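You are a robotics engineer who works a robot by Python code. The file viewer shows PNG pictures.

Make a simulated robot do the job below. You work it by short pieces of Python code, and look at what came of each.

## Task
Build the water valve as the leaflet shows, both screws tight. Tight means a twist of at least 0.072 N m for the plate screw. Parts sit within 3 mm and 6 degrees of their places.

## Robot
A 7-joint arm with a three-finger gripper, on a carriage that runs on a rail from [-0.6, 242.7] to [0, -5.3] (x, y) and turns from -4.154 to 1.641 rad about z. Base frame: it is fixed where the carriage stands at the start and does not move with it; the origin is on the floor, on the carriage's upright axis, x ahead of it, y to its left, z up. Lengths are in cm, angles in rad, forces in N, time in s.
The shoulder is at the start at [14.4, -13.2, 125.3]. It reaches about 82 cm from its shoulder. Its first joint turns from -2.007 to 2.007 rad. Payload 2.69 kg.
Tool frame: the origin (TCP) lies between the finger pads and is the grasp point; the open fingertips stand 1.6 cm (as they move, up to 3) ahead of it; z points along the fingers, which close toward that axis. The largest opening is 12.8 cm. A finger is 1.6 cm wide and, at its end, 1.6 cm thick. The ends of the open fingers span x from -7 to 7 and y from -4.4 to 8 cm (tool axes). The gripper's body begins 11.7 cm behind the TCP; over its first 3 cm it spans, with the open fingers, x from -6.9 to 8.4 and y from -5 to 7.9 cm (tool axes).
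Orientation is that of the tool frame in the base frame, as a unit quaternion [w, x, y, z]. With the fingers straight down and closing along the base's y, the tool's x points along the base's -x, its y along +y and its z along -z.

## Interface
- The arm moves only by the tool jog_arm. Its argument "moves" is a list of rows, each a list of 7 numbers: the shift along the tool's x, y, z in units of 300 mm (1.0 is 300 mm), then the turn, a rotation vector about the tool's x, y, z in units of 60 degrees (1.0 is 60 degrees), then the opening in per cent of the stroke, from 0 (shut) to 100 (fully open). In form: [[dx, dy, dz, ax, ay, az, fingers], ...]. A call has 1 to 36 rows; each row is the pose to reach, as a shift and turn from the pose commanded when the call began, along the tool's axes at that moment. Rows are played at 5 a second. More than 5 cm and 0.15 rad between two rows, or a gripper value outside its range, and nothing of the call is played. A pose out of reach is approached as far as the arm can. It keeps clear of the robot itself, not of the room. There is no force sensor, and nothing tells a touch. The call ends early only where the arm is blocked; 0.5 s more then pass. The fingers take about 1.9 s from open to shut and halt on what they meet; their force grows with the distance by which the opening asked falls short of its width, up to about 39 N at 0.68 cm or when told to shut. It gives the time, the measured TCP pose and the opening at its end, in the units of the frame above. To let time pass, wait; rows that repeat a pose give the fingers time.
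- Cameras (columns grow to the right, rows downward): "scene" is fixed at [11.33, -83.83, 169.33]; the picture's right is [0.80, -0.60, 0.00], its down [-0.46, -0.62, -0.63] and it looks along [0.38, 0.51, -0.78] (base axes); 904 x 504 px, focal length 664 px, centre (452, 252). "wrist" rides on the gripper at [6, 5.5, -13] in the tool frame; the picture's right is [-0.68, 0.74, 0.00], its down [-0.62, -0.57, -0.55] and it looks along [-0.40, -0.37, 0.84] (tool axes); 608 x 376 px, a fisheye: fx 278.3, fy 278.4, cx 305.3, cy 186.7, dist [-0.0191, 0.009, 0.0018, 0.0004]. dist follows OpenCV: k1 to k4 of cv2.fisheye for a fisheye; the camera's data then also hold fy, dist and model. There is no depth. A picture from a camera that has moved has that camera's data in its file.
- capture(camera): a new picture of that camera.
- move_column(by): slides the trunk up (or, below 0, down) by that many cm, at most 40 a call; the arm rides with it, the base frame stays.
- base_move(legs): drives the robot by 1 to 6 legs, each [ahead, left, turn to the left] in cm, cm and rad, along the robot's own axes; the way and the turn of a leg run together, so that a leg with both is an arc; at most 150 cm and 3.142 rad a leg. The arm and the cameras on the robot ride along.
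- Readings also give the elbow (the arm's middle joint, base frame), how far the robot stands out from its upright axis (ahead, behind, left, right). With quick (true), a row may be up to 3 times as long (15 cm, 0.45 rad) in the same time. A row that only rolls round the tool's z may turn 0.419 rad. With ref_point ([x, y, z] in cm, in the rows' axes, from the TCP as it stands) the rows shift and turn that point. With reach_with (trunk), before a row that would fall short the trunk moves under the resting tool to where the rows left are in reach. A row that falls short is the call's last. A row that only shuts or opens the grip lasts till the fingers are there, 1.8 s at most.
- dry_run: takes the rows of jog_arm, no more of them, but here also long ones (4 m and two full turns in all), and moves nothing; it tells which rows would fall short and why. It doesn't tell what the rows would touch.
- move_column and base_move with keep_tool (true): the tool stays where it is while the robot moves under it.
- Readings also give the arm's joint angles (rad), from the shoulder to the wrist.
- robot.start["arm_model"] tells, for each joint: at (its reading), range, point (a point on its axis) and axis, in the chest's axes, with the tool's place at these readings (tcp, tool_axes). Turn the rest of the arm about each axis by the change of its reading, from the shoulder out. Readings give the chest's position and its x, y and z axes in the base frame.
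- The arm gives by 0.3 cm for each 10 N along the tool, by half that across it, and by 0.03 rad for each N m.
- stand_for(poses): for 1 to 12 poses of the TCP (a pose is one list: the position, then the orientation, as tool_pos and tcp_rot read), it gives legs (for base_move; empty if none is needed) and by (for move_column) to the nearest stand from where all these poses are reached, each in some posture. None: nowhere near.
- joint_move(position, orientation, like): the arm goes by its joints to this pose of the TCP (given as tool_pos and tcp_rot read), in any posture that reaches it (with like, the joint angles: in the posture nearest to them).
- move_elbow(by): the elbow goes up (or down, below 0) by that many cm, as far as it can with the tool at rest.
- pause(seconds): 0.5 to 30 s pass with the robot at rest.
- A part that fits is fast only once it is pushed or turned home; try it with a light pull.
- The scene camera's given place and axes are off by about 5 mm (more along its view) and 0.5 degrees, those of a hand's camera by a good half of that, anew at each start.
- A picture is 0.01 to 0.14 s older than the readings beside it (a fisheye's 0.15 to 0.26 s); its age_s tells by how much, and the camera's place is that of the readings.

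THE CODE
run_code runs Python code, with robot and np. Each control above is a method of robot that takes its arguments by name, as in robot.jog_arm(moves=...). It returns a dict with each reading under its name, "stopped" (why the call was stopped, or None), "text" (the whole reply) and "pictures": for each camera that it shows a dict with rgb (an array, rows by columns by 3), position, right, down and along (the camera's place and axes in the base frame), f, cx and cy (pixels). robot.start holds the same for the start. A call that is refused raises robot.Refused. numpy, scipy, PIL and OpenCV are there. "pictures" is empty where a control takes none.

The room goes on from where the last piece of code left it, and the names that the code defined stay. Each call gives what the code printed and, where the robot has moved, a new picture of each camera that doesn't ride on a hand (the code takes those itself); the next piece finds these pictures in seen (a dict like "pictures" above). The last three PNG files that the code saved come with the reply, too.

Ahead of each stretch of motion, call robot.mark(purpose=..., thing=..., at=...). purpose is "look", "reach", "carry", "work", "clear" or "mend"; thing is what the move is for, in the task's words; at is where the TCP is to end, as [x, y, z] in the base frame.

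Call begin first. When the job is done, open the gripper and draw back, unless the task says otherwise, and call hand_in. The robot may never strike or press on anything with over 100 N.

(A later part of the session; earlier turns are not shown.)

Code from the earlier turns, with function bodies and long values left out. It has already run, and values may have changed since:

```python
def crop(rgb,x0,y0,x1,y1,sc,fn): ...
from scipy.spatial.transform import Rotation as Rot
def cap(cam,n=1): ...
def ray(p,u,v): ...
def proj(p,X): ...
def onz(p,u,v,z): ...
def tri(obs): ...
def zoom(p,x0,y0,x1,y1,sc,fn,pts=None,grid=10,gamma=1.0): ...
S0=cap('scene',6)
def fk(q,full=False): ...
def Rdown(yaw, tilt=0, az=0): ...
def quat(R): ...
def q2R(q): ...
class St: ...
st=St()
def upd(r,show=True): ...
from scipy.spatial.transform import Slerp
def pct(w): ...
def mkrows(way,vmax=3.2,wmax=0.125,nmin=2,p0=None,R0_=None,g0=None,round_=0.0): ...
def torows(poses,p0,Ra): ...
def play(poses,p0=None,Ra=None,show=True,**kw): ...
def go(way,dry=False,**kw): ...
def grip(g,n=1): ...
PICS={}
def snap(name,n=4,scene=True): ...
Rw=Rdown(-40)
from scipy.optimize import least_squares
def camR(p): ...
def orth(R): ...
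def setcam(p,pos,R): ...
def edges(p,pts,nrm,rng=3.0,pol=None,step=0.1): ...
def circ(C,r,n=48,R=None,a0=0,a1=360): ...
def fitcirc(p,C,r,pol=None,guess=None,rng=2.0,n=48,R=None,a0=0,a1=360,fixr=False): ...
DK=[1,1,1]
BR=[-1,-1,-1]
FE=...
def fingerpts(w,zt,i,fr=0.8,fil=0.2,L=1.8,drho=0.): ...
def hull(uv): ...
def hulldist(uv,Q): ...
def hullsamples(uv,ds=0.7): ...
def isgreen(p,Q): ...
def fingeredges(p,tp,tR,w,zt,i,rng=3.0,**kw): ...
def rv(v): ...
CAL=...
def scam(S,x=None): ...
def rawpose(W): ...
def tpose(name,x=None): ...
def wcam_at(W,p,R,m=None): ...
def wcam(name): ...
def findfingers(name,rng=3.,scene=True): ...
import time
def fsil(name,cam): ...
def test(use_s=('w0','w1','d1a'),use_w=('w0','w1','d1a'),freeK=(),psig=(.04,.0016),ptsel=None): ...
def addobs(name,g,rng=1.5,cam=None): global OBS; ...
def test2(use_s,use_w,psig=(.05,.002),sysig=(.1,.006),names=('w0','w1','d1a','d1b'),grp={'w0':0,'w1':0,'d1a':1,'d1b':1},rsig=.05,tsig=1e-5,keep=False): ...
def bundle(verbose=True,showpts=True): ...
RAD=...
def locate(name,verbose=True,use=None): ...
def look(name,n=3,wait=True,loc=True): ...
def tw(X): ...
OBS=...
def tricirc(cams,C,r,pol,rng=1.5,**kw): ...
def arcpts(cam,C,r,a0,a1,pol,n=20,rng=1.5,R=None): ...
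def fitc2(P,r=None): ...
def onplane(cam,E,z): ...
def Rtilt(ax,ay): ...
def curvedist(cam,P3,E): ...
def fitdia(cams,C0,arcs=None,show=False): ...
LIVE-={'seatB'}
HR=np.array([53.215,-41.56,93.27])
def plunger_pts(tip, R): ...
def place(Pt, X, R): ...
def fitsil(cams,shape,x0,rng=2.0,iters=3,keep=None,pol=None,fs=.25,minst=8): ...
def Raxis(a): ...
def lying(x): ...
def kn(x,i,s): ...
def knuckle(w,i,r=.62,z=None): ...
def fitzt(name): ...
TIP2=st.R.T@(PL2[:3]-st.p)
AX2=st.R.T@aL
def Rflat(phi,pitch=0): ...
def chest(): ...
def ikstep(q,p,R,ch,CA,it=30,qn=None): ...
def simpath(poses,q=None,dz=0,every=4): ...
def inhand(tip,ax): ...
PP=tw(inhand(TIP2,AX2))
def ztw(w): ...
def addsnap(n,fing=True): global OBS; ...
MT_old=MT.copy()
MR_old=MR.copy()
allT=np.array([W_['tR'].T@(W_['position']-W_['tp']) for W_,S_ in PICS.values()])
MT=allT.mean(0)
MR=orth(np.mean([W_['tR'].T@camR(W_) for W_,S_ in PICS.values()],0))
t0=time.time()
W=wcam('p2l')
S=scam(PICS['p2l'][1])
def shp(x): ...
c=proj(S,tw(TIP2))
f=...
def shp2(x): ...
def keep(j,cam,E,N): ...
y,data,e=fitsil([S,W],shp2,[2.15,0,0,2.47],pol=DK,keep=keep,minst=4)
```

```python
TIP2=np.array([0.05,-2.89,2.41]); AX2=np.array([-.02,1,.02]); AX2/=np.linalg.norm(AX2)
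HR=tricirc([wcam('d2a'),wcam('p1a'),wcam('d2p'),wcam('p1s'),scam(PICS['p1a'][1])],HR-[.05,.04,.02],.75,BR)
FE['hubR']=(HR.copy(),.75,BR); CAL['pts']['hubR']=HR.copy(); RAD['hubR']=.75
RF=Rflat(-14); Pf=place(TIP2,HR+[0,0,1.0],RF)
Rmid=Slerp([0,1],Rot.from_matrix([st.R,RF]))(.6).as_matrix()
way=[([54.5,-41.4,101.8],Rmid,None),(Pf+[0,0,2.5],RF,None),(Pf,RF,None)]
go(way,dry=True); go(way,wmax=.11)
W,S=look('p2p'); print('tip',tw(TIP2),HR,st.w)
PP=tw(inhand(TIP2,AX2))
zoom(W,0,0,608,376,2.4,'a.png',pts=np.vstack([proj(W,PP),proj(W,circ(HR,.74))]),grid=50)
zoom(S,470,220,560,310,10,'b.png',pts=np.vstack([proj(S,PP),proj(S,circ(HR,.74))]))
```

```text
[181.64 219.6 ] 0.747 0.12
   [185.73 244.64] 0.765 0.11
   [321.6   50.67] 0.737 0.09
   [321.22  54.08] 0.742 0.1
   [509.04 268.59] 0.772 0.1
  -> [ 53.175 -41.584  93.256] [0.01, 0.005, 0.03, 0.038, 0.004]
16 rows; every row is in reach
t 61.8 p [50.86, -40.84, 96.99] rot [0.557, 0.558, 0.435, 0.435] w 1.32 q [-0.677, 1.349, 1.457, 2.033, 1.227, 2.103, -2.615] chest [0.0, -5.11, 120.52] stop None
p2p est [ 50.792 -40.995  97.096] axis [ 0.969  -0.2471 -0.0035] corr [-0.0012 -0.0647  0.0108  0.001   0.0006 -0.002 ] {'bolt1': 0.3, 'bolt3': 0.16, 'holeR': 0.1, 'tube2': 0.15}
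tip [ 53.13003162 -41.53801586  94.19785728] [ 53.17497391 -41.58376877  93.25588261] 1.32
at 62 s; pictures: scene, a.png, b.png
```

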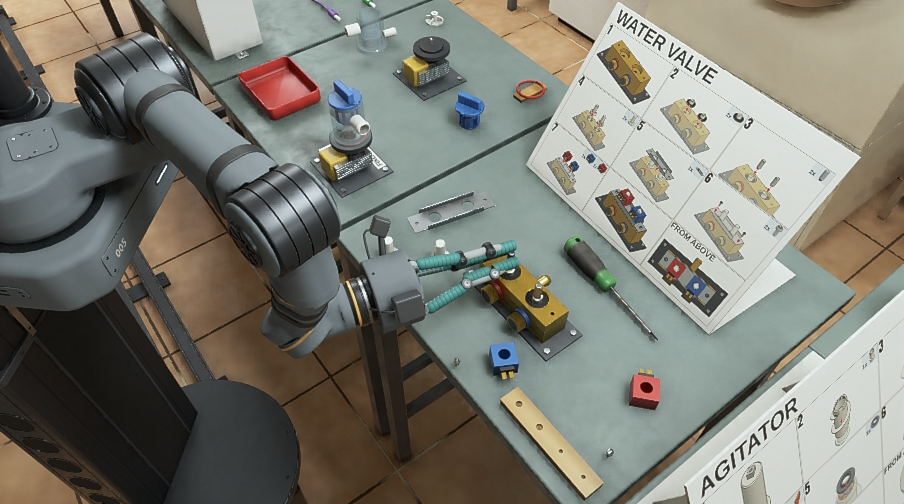

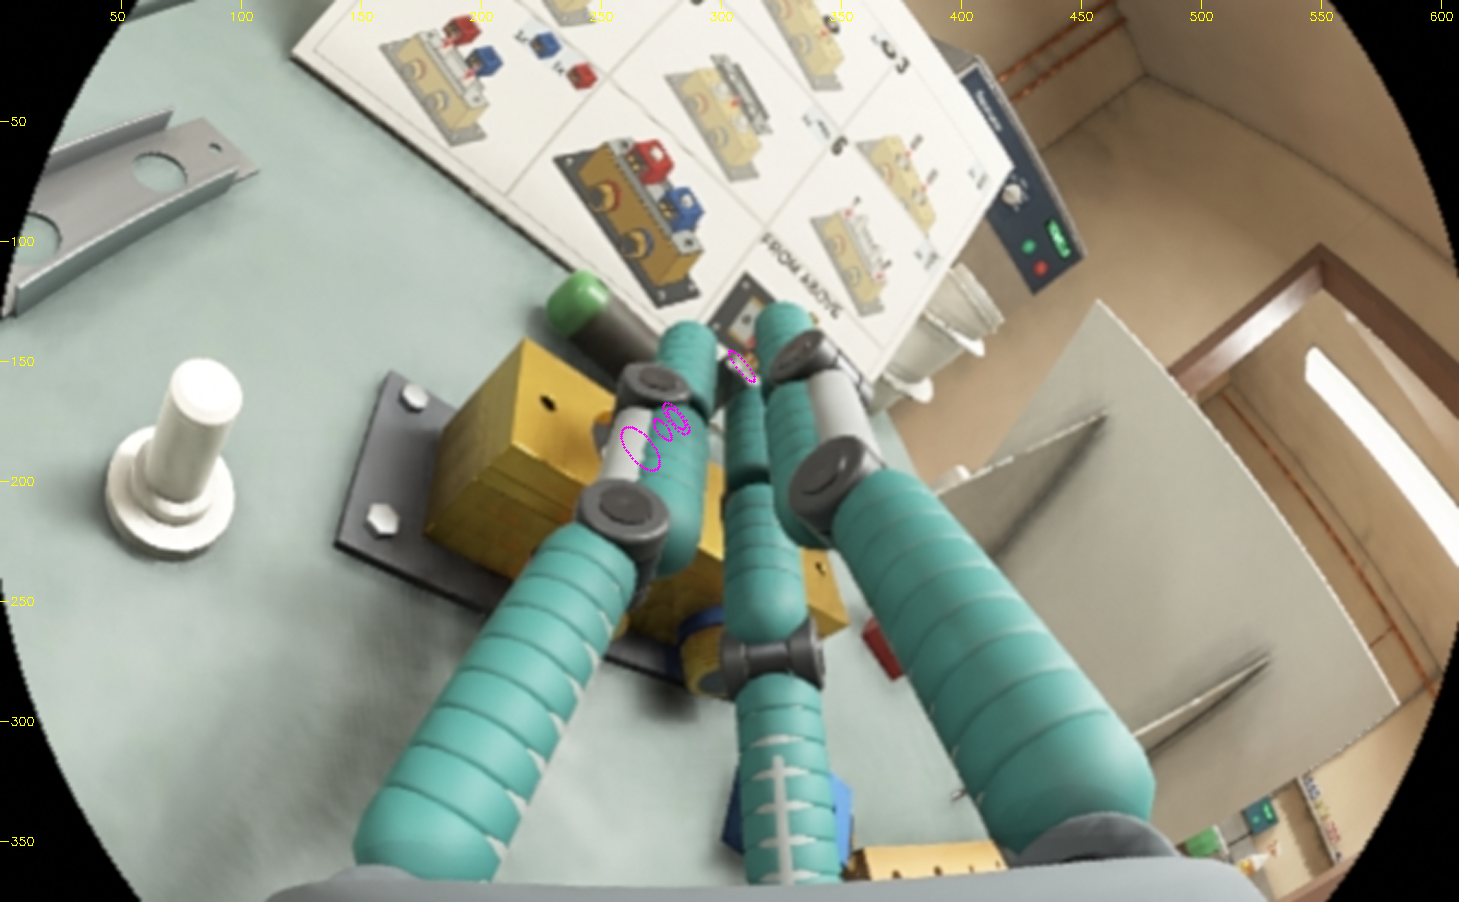

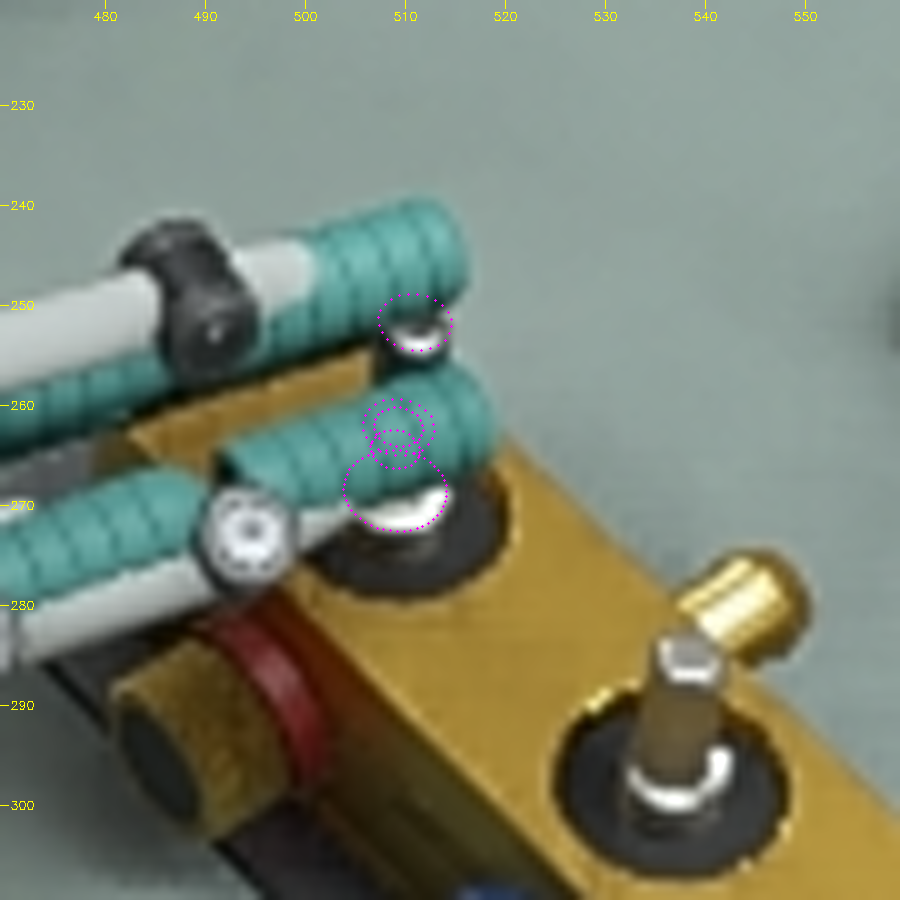

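```python
def fingeredges(p,tp,tR,w,zt,i,rng=3.0,**kw):
    P,c=fingerpts(w,zt,i,**kw); uv=proj(p,tp+P@tR.T); Q,N=hullsamples(uv)
    a=proj(p,tp+tR@(c+[0,0,zt])); b=proj(p,tp+tR@(c+[0,0,zt-1.8])); ax=(a-b)/np.linalg.norm(a-b)
    k=N@ax>-0.15; Q,N=Q[k],N[k]; off,stn=edges(p,Q,N,rng); E=Q+off[:,None]*N
    gi,Vi=isgreen(p,E-2.0*N); go_,Vo=isgreen(p,E+2.0*N)
    return E[(stn>10)&gi&~go_&(np.linalg.norm(Vo-Vi,axis=1)>45)]
def locate2(name,verbose=True):
    W,S=PICS[name]; sc=scam(S); f=CAL['fing']; zt=ztw(W['w']); CAL['zt'][name]=zt
    ks=list(W['found']); X=np.array([CAL['pts'][k] for k in ks]).reshape(-1,3); U=np.array([W['found'][k] for k in ks]).reshape(-1,2)
    FP=[fingerpts(W['w'],zt,i,fr=f[3],fil=f[1])[0] for i in range(3)]
    for rng in (2,1.3):
        p,R=tpose(name); Es=[fingeredges(sc,p,R,W['w'],zt,i,rng,fil=f[1],fr=f[3]) for i in range(3)]
        def res(x):
            p,R=tpose(name,x)
            return np.concatenate([((proj(wcam_at(W,p,R),X)-U)/0.17).ravel(),x[:3]/.055,x[3:]/.002]+[hulldist(proj(sc,p+FP[i]@R.T),E)/.2*np.sqrt(4/len(E)) for i,E in enumerate(Es) if len(E)>6])
        o=least_squares(res,CAL['pose'][name],loss='soft_l1',f_scale=2,x_scale=[.1]*3+[.003]*3); CAL['pose'][name]=o.x
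    p,R=tpose(name)
    if verbose: print(name,'est2',p.round(3),'corr',o.x.round(4),[len(E) for E in Es],'cost',round(o.cost,1))
    return p,R
st.p,st.R=locate2('p2p'); W=wcam('p2p'); print('tip',tw(TIP2),HR)
PP=tw(inhand(TIP2,AX2))
zoom(S,495,235,530,280,24,'b.png',pts=np.vstack([hullsamples(proj(S,PP),.4)[0],fsil('p2p','s')]))
zoom(W,285,135,325,180,22,'a.png',pts=np.vstack([hullsamples(proj(W,PP))[0]]))
```

```text
p2p est2 [ 50.812 -41.003  97.083] corr [ 0.0189 -0.0731 -0.0027  0.0016  0.0011 -0.0014] [24, 11, 34] cost 26.1
tip [ 53.14882259 -41.5433821   94.18272784] [ 53.17497391 -41.58376877  93.25588261]
at 62 s; pictures: b.png, a.png
```

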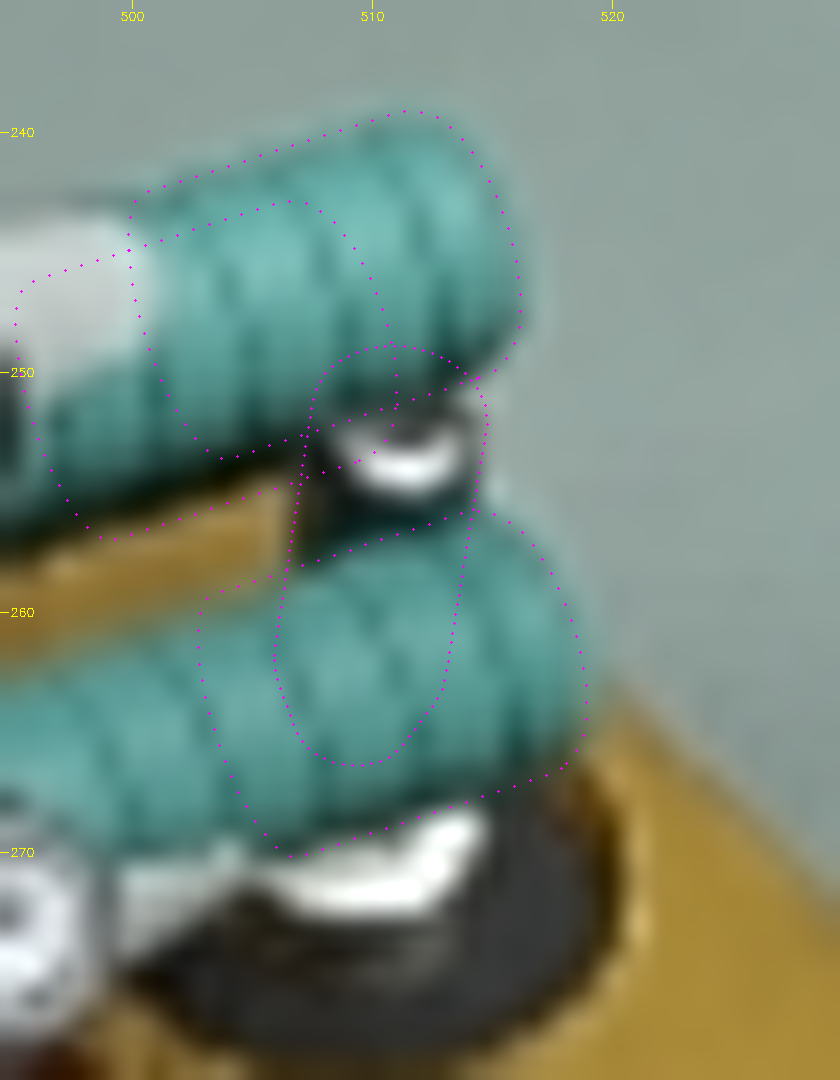

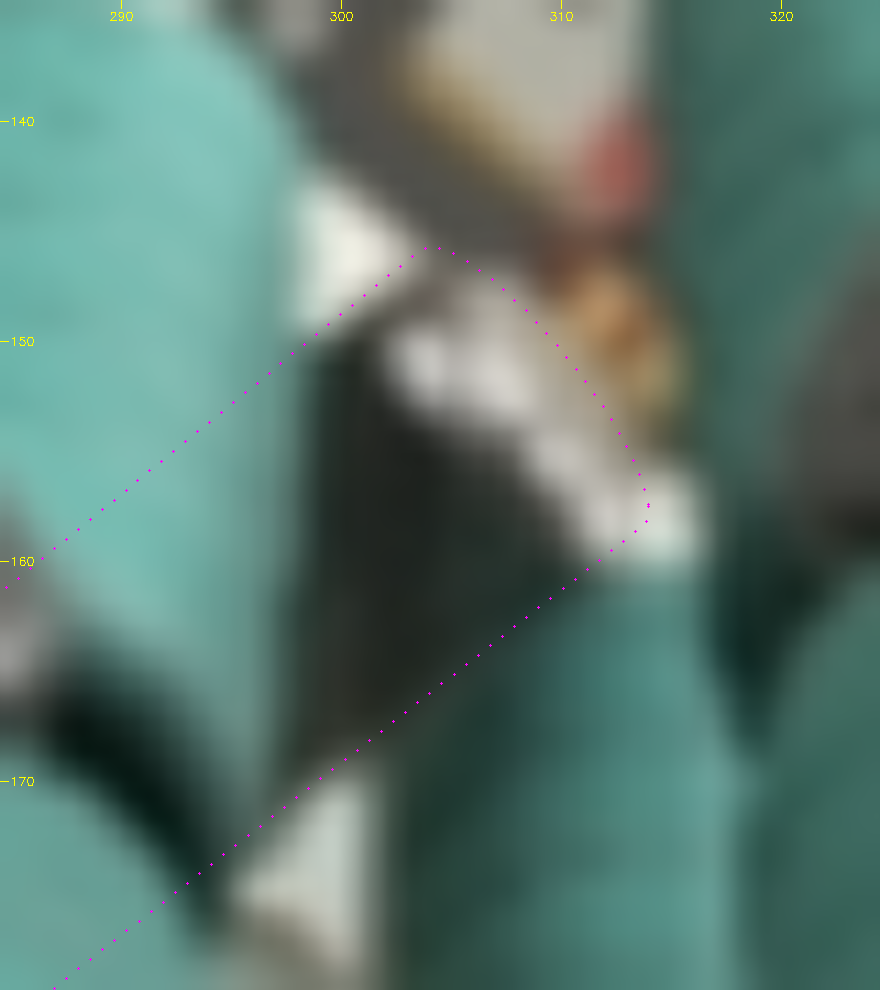

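```python
def look(name,n=3,wait=True,use=None):
    if wait: upd(robot.pause(seconds=0.5),False)
    W,S=snap(name,n); locate(name,False,use); st.p,st.R=locate2(name); 
    print('   feats',{k:float(np.linalg.norm(proj(wcam(name),CAL['pts'][k])-c).round(2)) for k,c in W['found'].items()},'axis',st.R[:,2].round(4),'w',st.w)
    return wcam(name),scam(S)
def rel(ds,g=None):
    p=st.p.copy(); return play([(p+np.array(d,float),st.R,st.g if g is None else g) for d in ds])
e=tw(TIP2)-HR
rel([[-e[0]*.5,-e[1]*.5,-.25],[-e[0]*.8,-e[1]*.8,-.55],[-e[0]*.8,-e[1]*.8,-.75]])
W,S=look('p2q'); e=tw(TIP2)-HR; print('err',e)
if np.hypot(e[0],e[1])<0.1:
    d=-e*.6; d[2]=0; dz=-e[2]-.5
    rel([d+[0,0,dz*f] for f in (.15,.4,.7,1)])
    W,S=look('p2r'); print('err',tw(TIP2)-HR)
PP=tw(inhand(TIP2,AX2))
zoom(S,490,238,530,288,20,'b.png',pts=np.vstack([hullsamples(proj(S,PP),.6)[0]]))
zoom(W,285,135,325,180,18,'a.png',pts=np.vstack([hullsamples(proj(W,PP))[0]]))
```

```text
t 63.1 p [50.78, -41.06, 96.32] rot [0.558, 0.557, 0.436, 0.434] w 1.32 q [-0.674, 1.346, 1.484, 2.007, 1.227, 2.105, -2.615] chest [-0.01, -5.11, 120.52] stop None
p2q est2 [ 50.837 -41.077  96.359] corr [ 0.0946  0.0421 -0.0443  0.0006  0.0045 -0.0004] [23, 12, 36] cost 43.8
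   feats {'bolt1': 0.47, 'bolt3': 0.11, 'holeB': 0.36, 'holeR': 0.34, 'tube2': 0.28} axis [ 0.9698 -0.2439 -0.0064] w 1.32
err [-0.0089249  -0.03659549  0.1980165 ]
t 64.9 p [50.89, -41.1, 95.77] rot [0.558, 0.557, 0.436, 0.434] w 1.32 q [-0.67, 1.344, 1.504, 1.99, 1.227, 2.105, -2.618] chest [0.0, -5.11, 120.52] stop None
p2r est2 [ 50.787 -41.049  95.718] corr [ 0.0007  0.0814 -0.0524  0.0024  0.0023 -0.0025] [25, 11, 43] cost 24.0
   feats {'blue': 0.12, 'bolt3': 0.08, 'holeR': 0.13, 'tube2': 0.09} axis [ 0.9693 -0.246  -0.0042] w 1.32
err [-0.05170198 -0.00612573 -0.43811896]
at 65 s; pictures: scene, b.png, a.png
```

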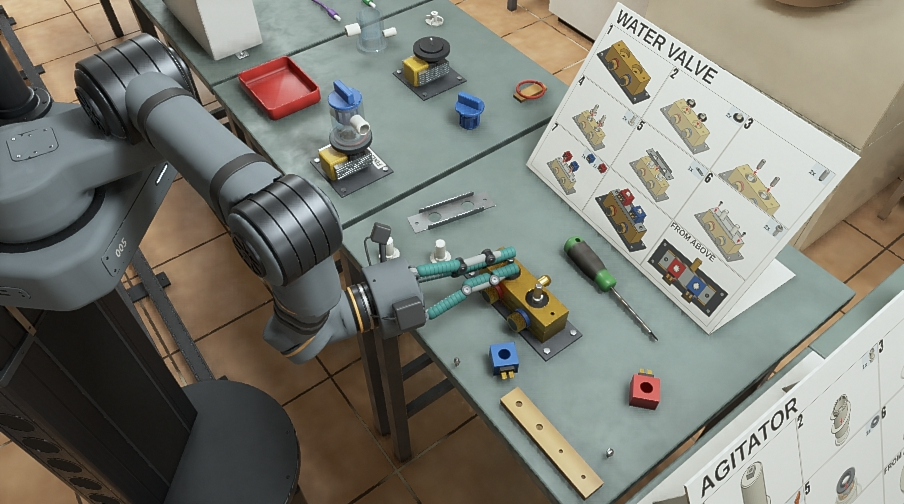

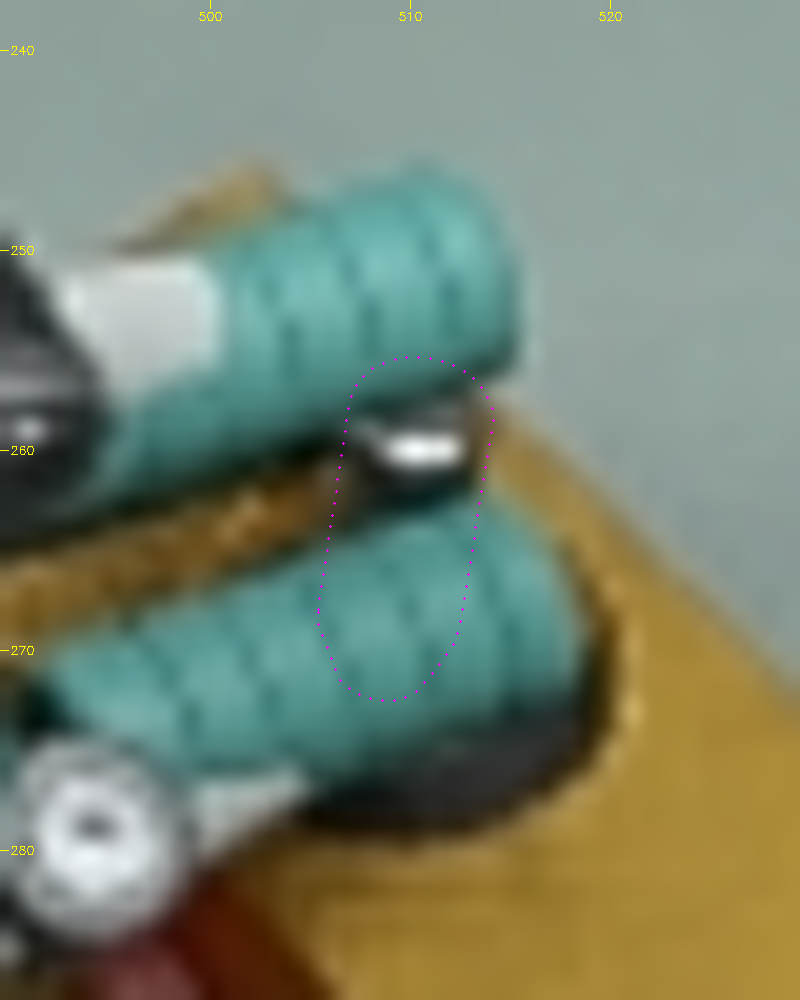

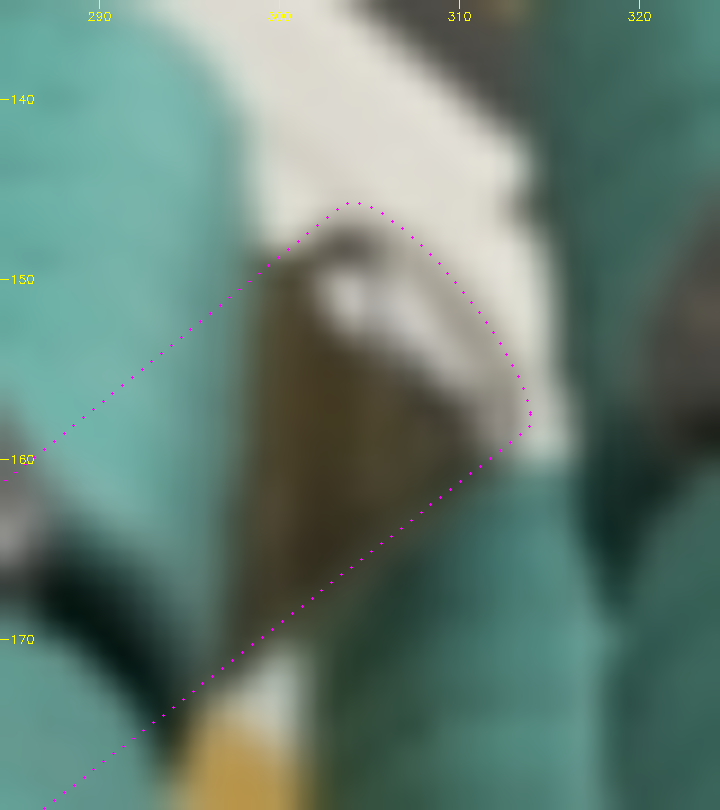

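```python
robot.mark(purpose='clear',thing='lying plunger',at=(st.p-st.R[:,2]*2).tolist())
grip(pct(2.4))
T2=CAL['pts']['tube2'].copy(); st.p=tpose('p2r')[0]
robot.mark(purpose='reach',thing='first guide tube',at=[T2[0],T2[1],93.2])
p=st.p.copy(); R=st.R.copy(); sl=Slerp([0,1],Rot.from_matrix([R,Rw]))
way=[(p-R[:,2]*1.8+[0,0,.3],R,None),(p-R[:,2]*2.6+[0,.5,3.5],sl(.12).as_matrix(),None),([48.3,-36,101],sl(.6).as_matrix(),pct(2.6)),([T2[0],T2[1],99.0],Rw,None),([T2[0],T2[1],95.7],Rw,None)]
simpath(mkrows(way)); r=go(way,dry=True)
assert 'every row' in r['text']
go(way,wmax=.12)
W,S=look('t1a')
PA=np.vstack([plunger_pts(HR+[0,0,-.42],np.eye(3))])
zoom(W,0,0,608,376,2.4,'a.png',pts=proj(W,PA),grid=50)
zoom(S,490,240,560,315,14,'b.png',pts=proj(S,PA))
```

```text
t 66.2 p [50.88, -41.1, 95.78] rot [0.558, 0.557, 0.436, 0.434] w 2.44 q [-0.67, 1.344, 1.503, 1.99, 1.227, 2.105, -2.618] chest [0.0, -5.11, 120.52] stop None
0 [-0.67  1.37  1.51  2.    1.2   2.1  -2.64] 0.0 elbow [ 24. -39. 119.] wrist [ 23. -34.  96.]
4 [-0.55  1.29  1.04  2.33  1.35  1.54 -2.42] 0.0 elbow [ 22. -39. 132.] wrist [ 22. -37. 108.]
8 [-0.49  1.01  0.62  2.37  1.41  0.95 -1.94] 0.01 elbow [ 25. -32. 142.] wrist [ 27. -38. 119.]
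12 [-0.4   0.53  0.42  2.26  0.87  0.51 -1.  ] 0.0 elbow [ 29. -26. 145.] wrist [ 37. -36. 126.]
16 [-0.53  0.34  0.53  1.98 -0.19  0.73 -0.05] 0.0 elbow [ 35. -22. 143.] wrist [ 49. -31. 127.]
18 [-0.54  0.35  0.61  2.   -0.16  0.62 -0.03] 0.01 elbow [ 36. -23. 142.] wrist [ 49. -31. 124.]
19 rows; every row is in reach
t 70.7 p [48.72, -30.84, 95.76] rot [-0.001, 0.344, 0.939, 0.003] w 2.5 q [-0.539, 0.363, 0.616, 1.991, -0.15, 0.623, -0.038] chest [-0.01, -5.09, 120.53] stop None
t1a est2 [ 48.666 -30.844  95.665] corr [-0.0008 -0.0279 -0.001  -0.0001  0.001  -0.0007] [29, 40, 38] cost 10.8
   feats {'blue': 0.04, 'bolt2': 0.41, 'holeR': 0.24, 'w1': 0.06, 'w2': 0.12} axis [-0.0008  0.0063 -1.    ] w 2.5
at 71 s; pictures: scene, a.png, b.png
```

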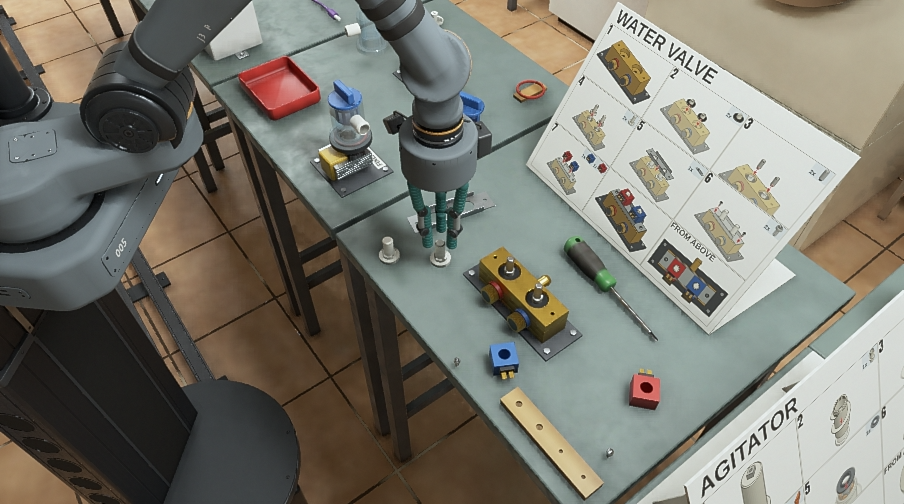

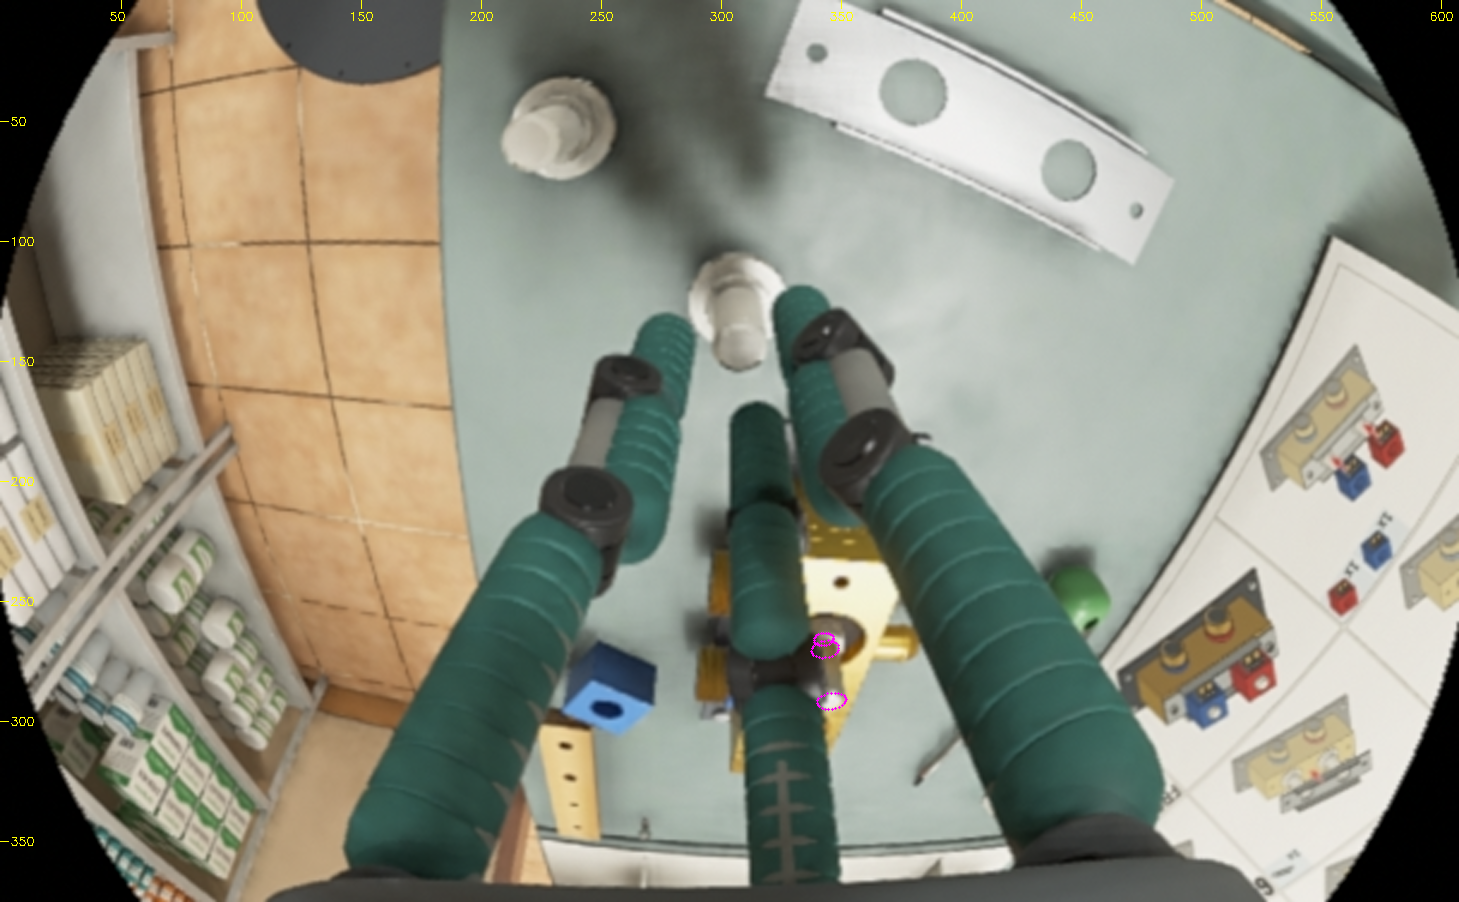

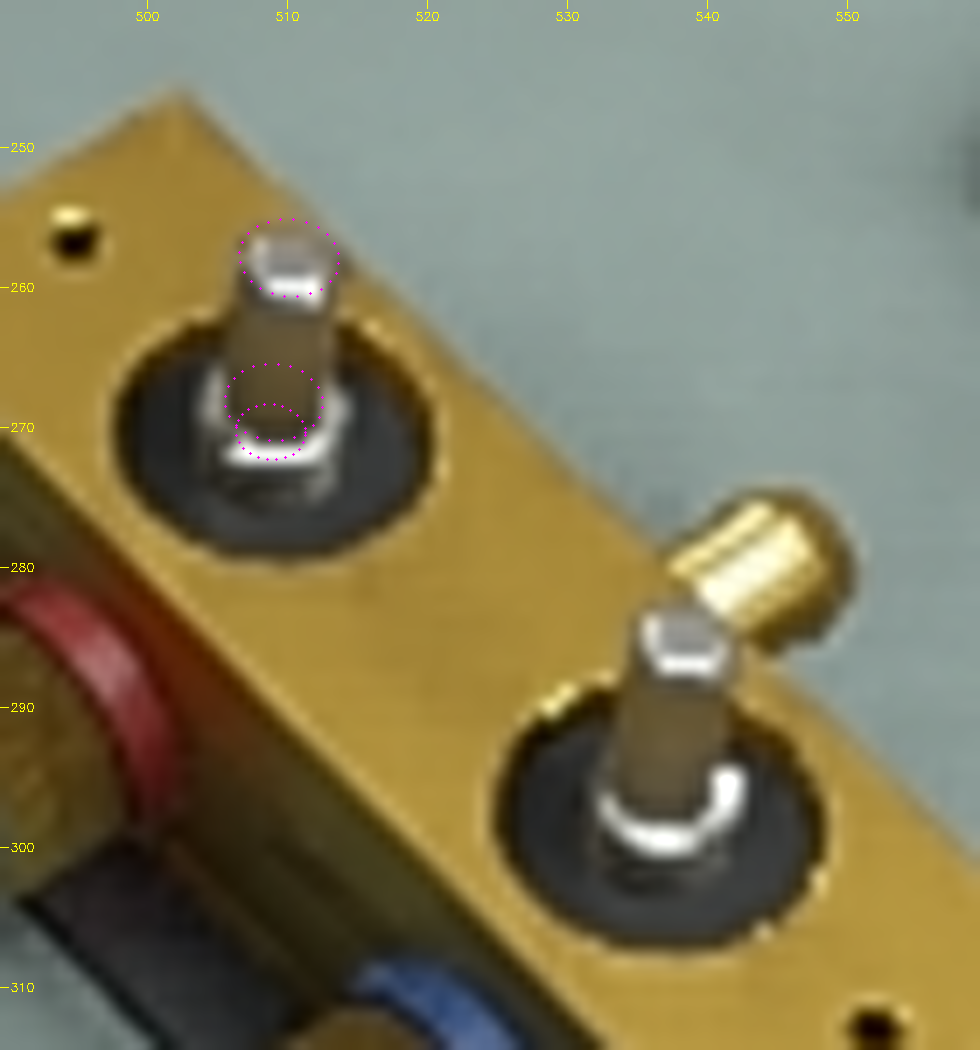

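```python
SR=CAL['pts']['seatR'].copy(); SB=CAL['pts']['seatB'].copy()
def upright(x): 
    R=Rtilt(x[2],x[3]); t=np.array([x[0],x[1],92.84]); return np.vstack([circ(t+R[:,2]*.55,.5,24,R),circ(t+R[:,2]*2.75,.5,24,R),circ(t+R[:,2]*2.86,.4,24,R)])
print('R top',onz(S,510.2,258.0,95.68),'B top',onz(S,538.4,285.3,95.68), tri([(S,510.2,258.0),(W,345.7,291.3)]))
sc0=scam(S0)
T1=tricirc([sc0,wcam('p2a'),wcam('p2g')],onz(sc0,387.2,240,91.97),.76,BR)
print('t1 flange',onz(W,*fitcirc(W,[T1[0],T1[1],88.5],1.6,BR)[0],88.5),fitcirc(W,[T1[0],T1[1],88.5],1.6,BR)[1])
PH={}
for k,uv,r in [('s1',(339.8,21.7),.27),('b1',(380,38),.95),('b2',(444.7,70.7),.95),('s2',(472.7,87),.27)]:
    c,rr,e,P=fitcirc(W,onz(W,*uv,88.12),r,None,rng=2.5); PH[k]=onz(W,*c,88.12); print(k,PH[k].round(3),round(rr,3),round(e,2))
Wp2=wcam('p2p')
zoom(Wp2,30,140,120,240,11,'a.png')
zoom(W,310,0,500,120,7,'b.png')
zoom(Wp2,0,35,120,140,10,'c.png')
```

```text
R top [ 53.17814373 -41.58742553  95.68      ] B top [ 53.19934349 -47.56502657  95.68      ] (array([ 53.1628391 , -41.58106478,  95.6609223 ]), [0.023, 0.023])
   [387.27 239.97] 0.786 0.1
   [ 25.87 160.95] 0.73 0.39
   [ 14.82 169.07] 0.818 0.26
  -> [ 42.576 -25.624  92.014] [0.018, 0.054, 0.044]
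t1 flange [ 42.55999242 -25.62020555  88.5       ] 1.6281056453686684
s1 [ 49.906 -22.487  88.12 ] 0.298 0.1
b1 [ 53.048 -23.131  88.12 ] 1.089 0.11
b2 [ 58.932 -24.338  88.12 ] 1.092 0.09
s2 [ 62.081 -24.981  88.12 ] 0.289 0.09
at 71 s; pictures: a.png, b.png, c.png
```

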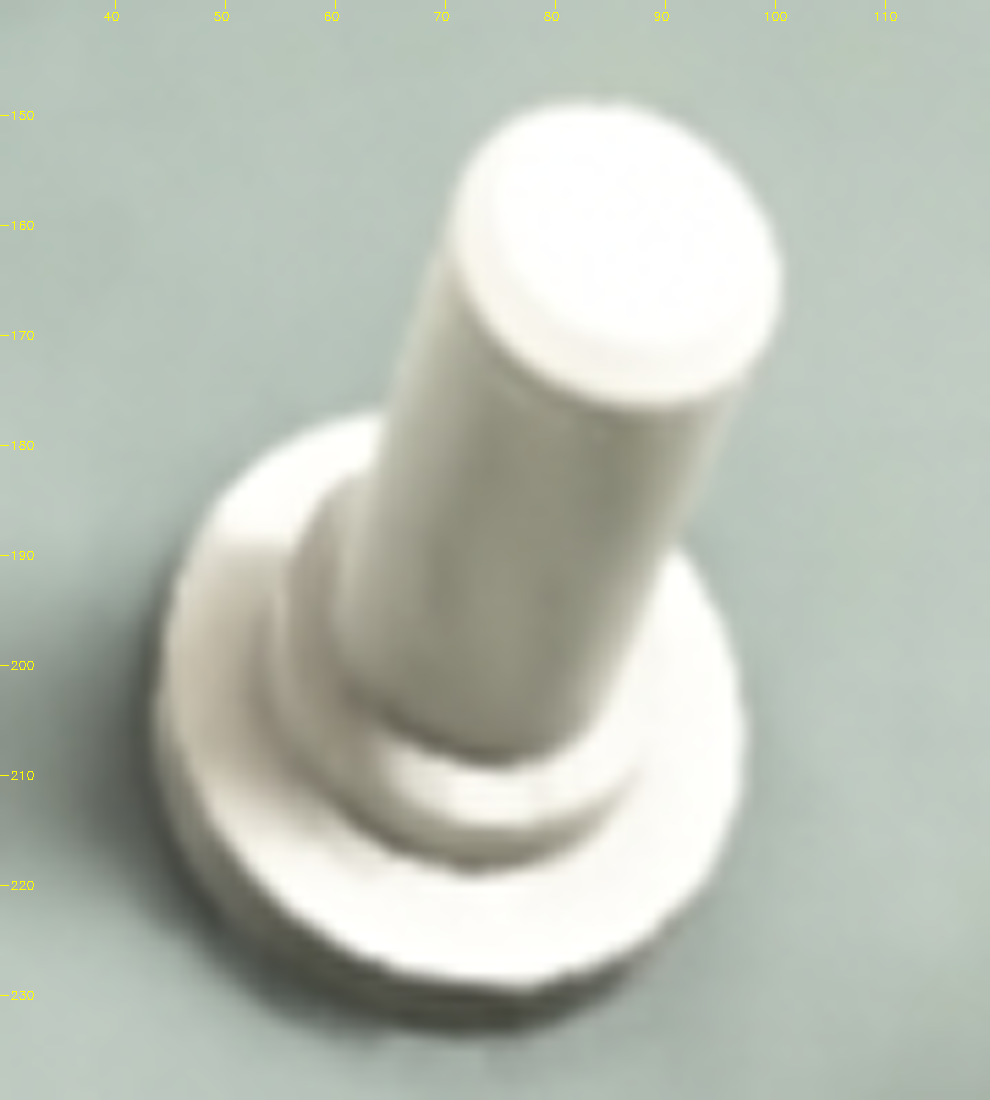

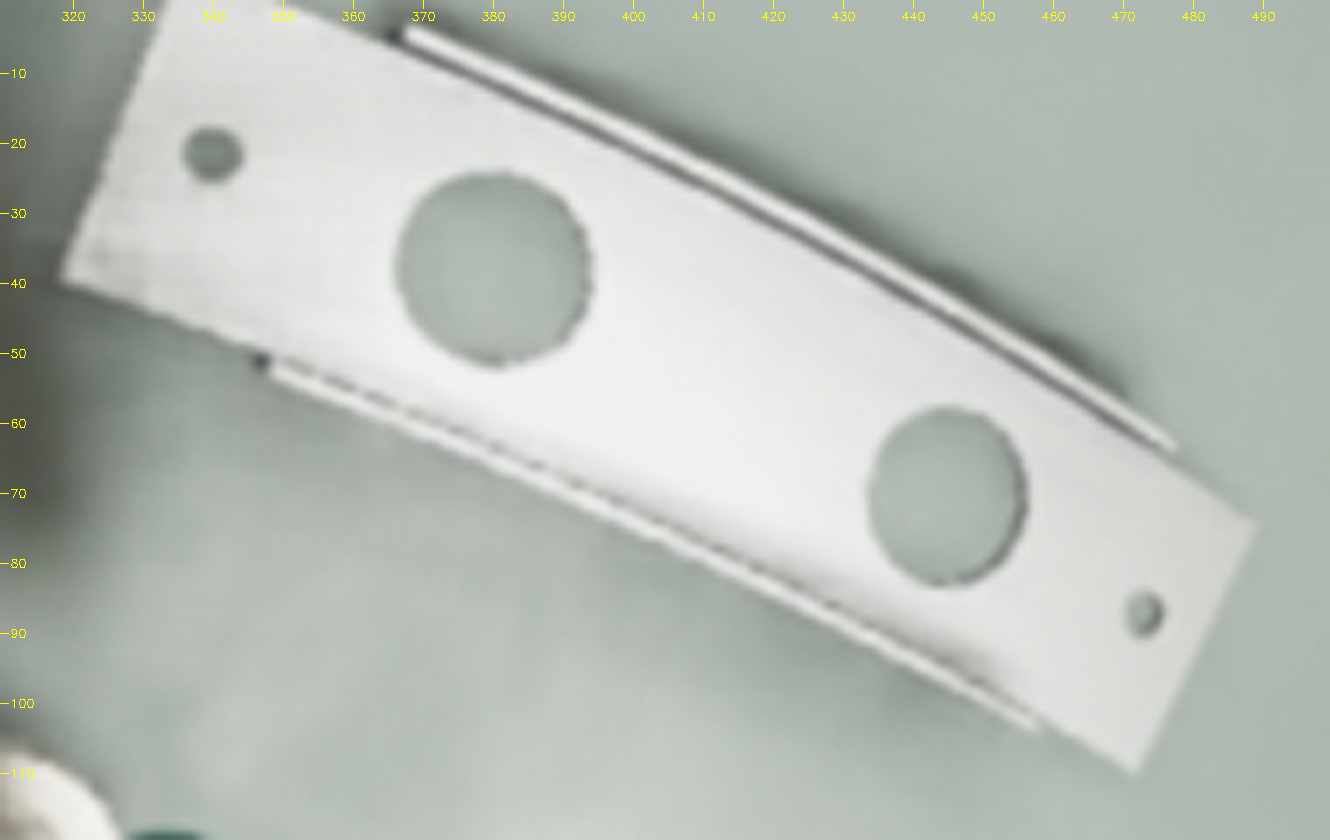

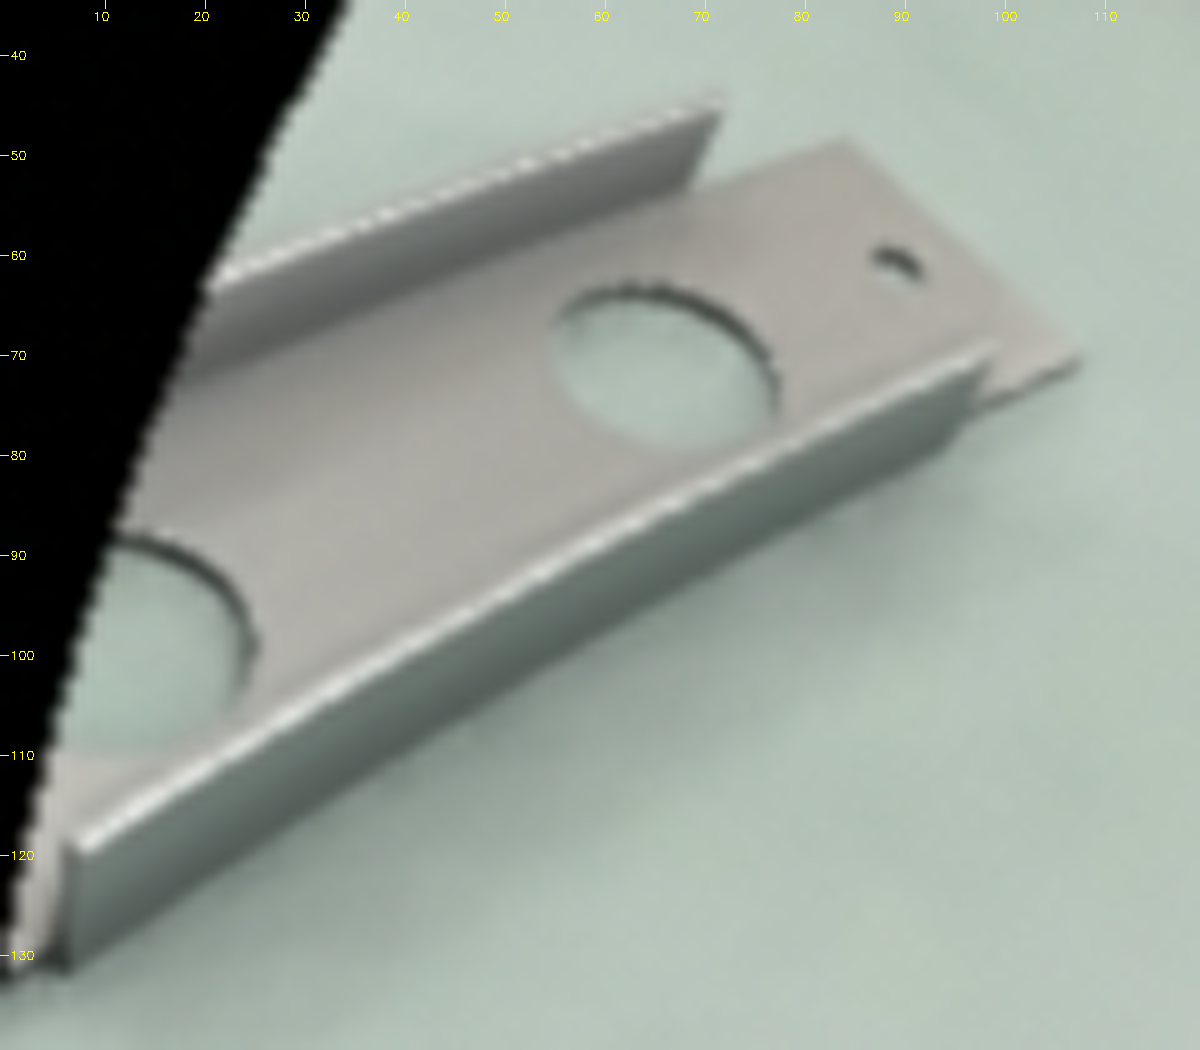

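```python
go([([T2[0],T2[1],93.05],Rw,None)],vmax=1.5)
grip(pct(1.1)); assert 1.35<st.w<1.7
LIVE-={'tube2'}
LT=st.p[2]-88.02; print('LT',LT)
AB=np.array([53.165,-47.635]); AR=np.array([53.14,-41.64])
robot.mark(purpose='carry',thing='first guide tube',at=[AB[0],AB[1],97.35])
go([([T2[0]+.1,T2[1]-.3,98.5],Rw,None),([49.5,-34.5,102.0],Rw,None),([52.6,-46,102.3],Rw,None),([AB[0],AB[1],95.95+LT],Rw,None)],vmax=2.8)
W,S=look('t1p')
def tube_pts(b,R): return np.vstack([circ(b,1.6,36,R),circ(b+R[:,2]*.55,1.6,36,R),circ(b+R[:,2]*3.95,.77,24,R)])
PP=tube_pts(tw([0,0,LT]),st.R@np.diag([1,-1,-1])); print(tw([0,0,LT]))
zoom(W,260,90,360,190,10,'a.png',pts=proj(W,PP))
zoom(S,510,250,570,320,14,'b.png',pts=proj(S,PP))
```

```text
t 72.2 p [48.69, -30.91, 93.05] rot [0.001, 0.34, 0.94, -0.003] w 2.5 q [-0.552, 0.374, 0.689, 1.998, -0.143, 0.524, 0.0] chest [-0.02, -5.1, 120.52] stop None
t 73.3 p [48.72, -30.92, 93.07] rot [0.001, 0.34, 0.94, -0.003] w 1.46 q [-0.552, 0.374, 0.688, 1.998, -0.141, 0.524, 0.0] chest [0.0, -5.11, 120.52] stop None
LT 5.049999999999997
t 76.0 p [53.1, -47.46, 101.04] rot [0.0, 0.341, 0.94, -0.001] w 1.46 q [-0.223, 0.19, 0.866, 1.176, -0.365, 1.295, -0.379] chest [-0.02, -5.11, 120.53] stop None
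t1p est2 [ 53.048 -47.481 100.989] corr [-0.0352 -0.0641 -0.0321 -0.0014  0.0001  0.0009] [7, 24, 40] cost 9.3
   feats {'blue': 0.07, 'w1': 0.18, 'w2': 0.23, 'w3': 0.12} axis [-0.0013 -0.004  -1.    ] w 1.46
[ 53.04144397 -47.50091023  95.93954404]
at 76 s; pictures: scene, a.png, b.png
```

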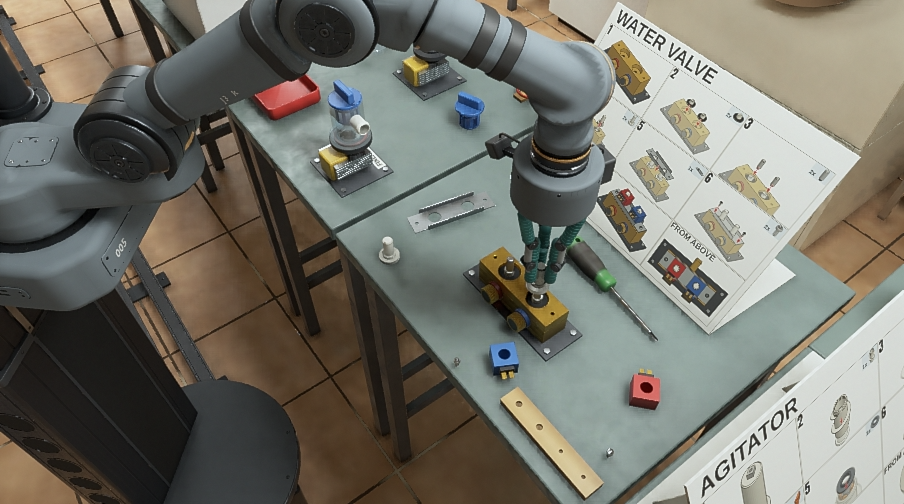

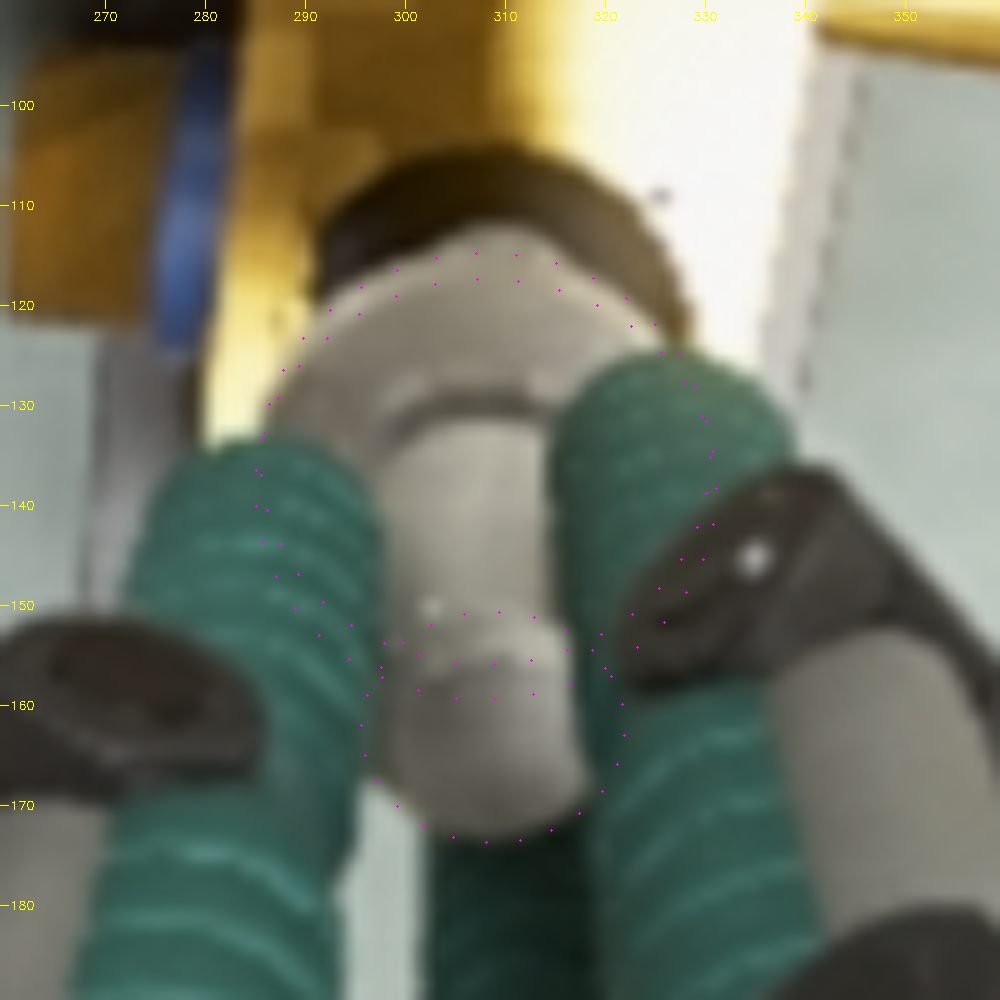

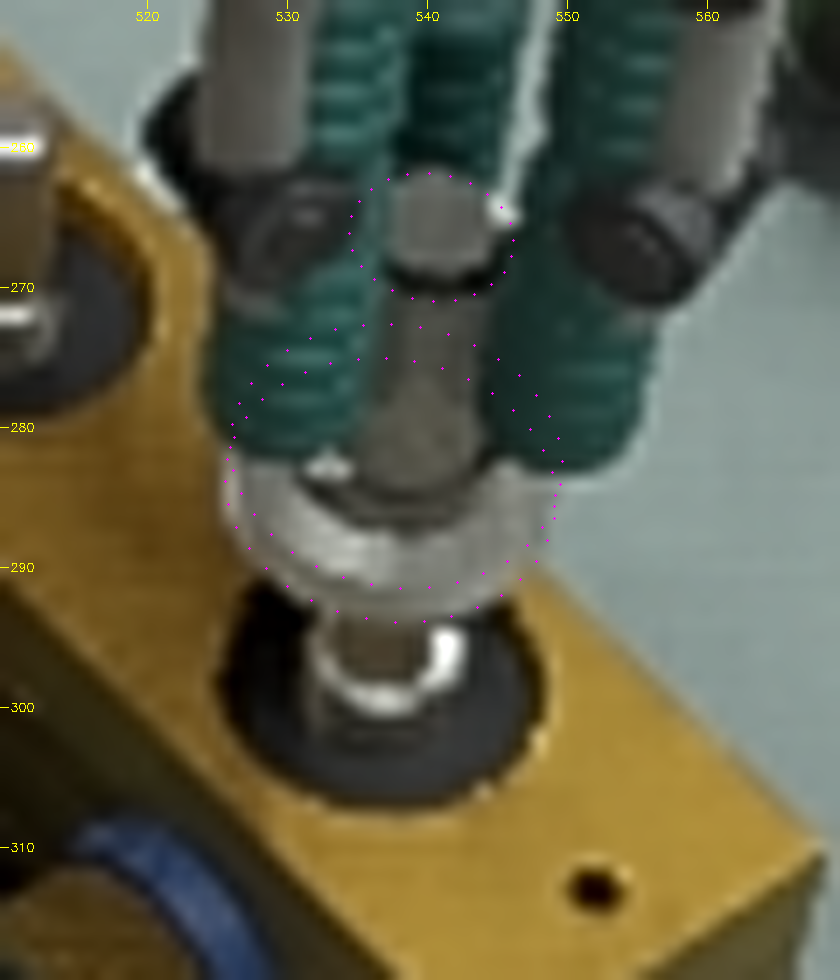

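```python
b=tw([0,0,LT]); d=np.array([53.18,-47.60,0])-[b[0],b[1],0]; d*=.9
rel([d+[0,0,-.05],d+[0,0,-.35],d+[0,0,-.75],d+[0,0,-1.15],d+[0,0,-1.55],d+[0,0,-2.0],d+[0,0,-2.5]])
W,S=look('t1q'); b=tw([0,0,LT]); print(b)
ok=b[2]<93.6
if ok:
    d=(np.array([53.14,-47.67,0])-[b[0],b[1],0])*.8; dz=92.15-b[2]
    rel([d+[0,0,dz*f] for f in (.15,.35,.55,.8,1)])
    W,S=look('t1r'); print(tw([0,0,LT]))
PP=tube_pts(tw([0,0,LT]),st.R@np.diag([1,-1,-1]))
zoom(W,260,90,360,190,9,'a.png',pts=proj(W,PP))
zoom(S,510,255,570,320,14,'b.png',pts=proj(S,PP))
```

```text
t 78.1 p [53.38, -47.61, 98.49] rot [0.0, 0.341, 0.94, -0.001] w 1.46 q [-0.229, 0.195, 0.915, 1.187, -0.342, 1.225, -0.356] chest [0.0, -5.12, 120.52] stop None
t1q est2 [ 53.29  -47.624  98.547] corr [-0.0501  0.0187 -0.0116 -0.0011  0.0012 -0.0001] [6, 24, 37] cost 8.8
   feats {'blue': 0.16, 'w1': 0.08, 'w2': 0.17, 'w3': 0.23} axis [-0.0025 -0.0025 -1.    ] w 1.46
[ 53.27703618 -47.63664223  93.49745095]
t 79.9 p [53.15, -47.54, 97.4] rot [0.001, 0.341, 0.94, -0.001] w 1.46 q [-0.234, 0.202, 0.93, 1.204, -0.325, 1.18, -0.344] chest [-0.09, -5.04, 120.43] stop None
t1r est2 [ 53.231 -47.617  97.443] corr [ 0.0519 -0.0331  0.0447 -0.0013  0.001   0.0005] [7, 25, 38] cost 11.5
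   feats {'blue': 0.17, 'holeB': 0.31, 'w1': 0.07, 'w2': 0.03, 'w3': 0.06} axis [-0.0009 -0.0031 -1.    ] w 1.46
[ 53.2261324  -47.63301754  92.39343381]
at 80 s; pictures: scene, a.png, b.png
```

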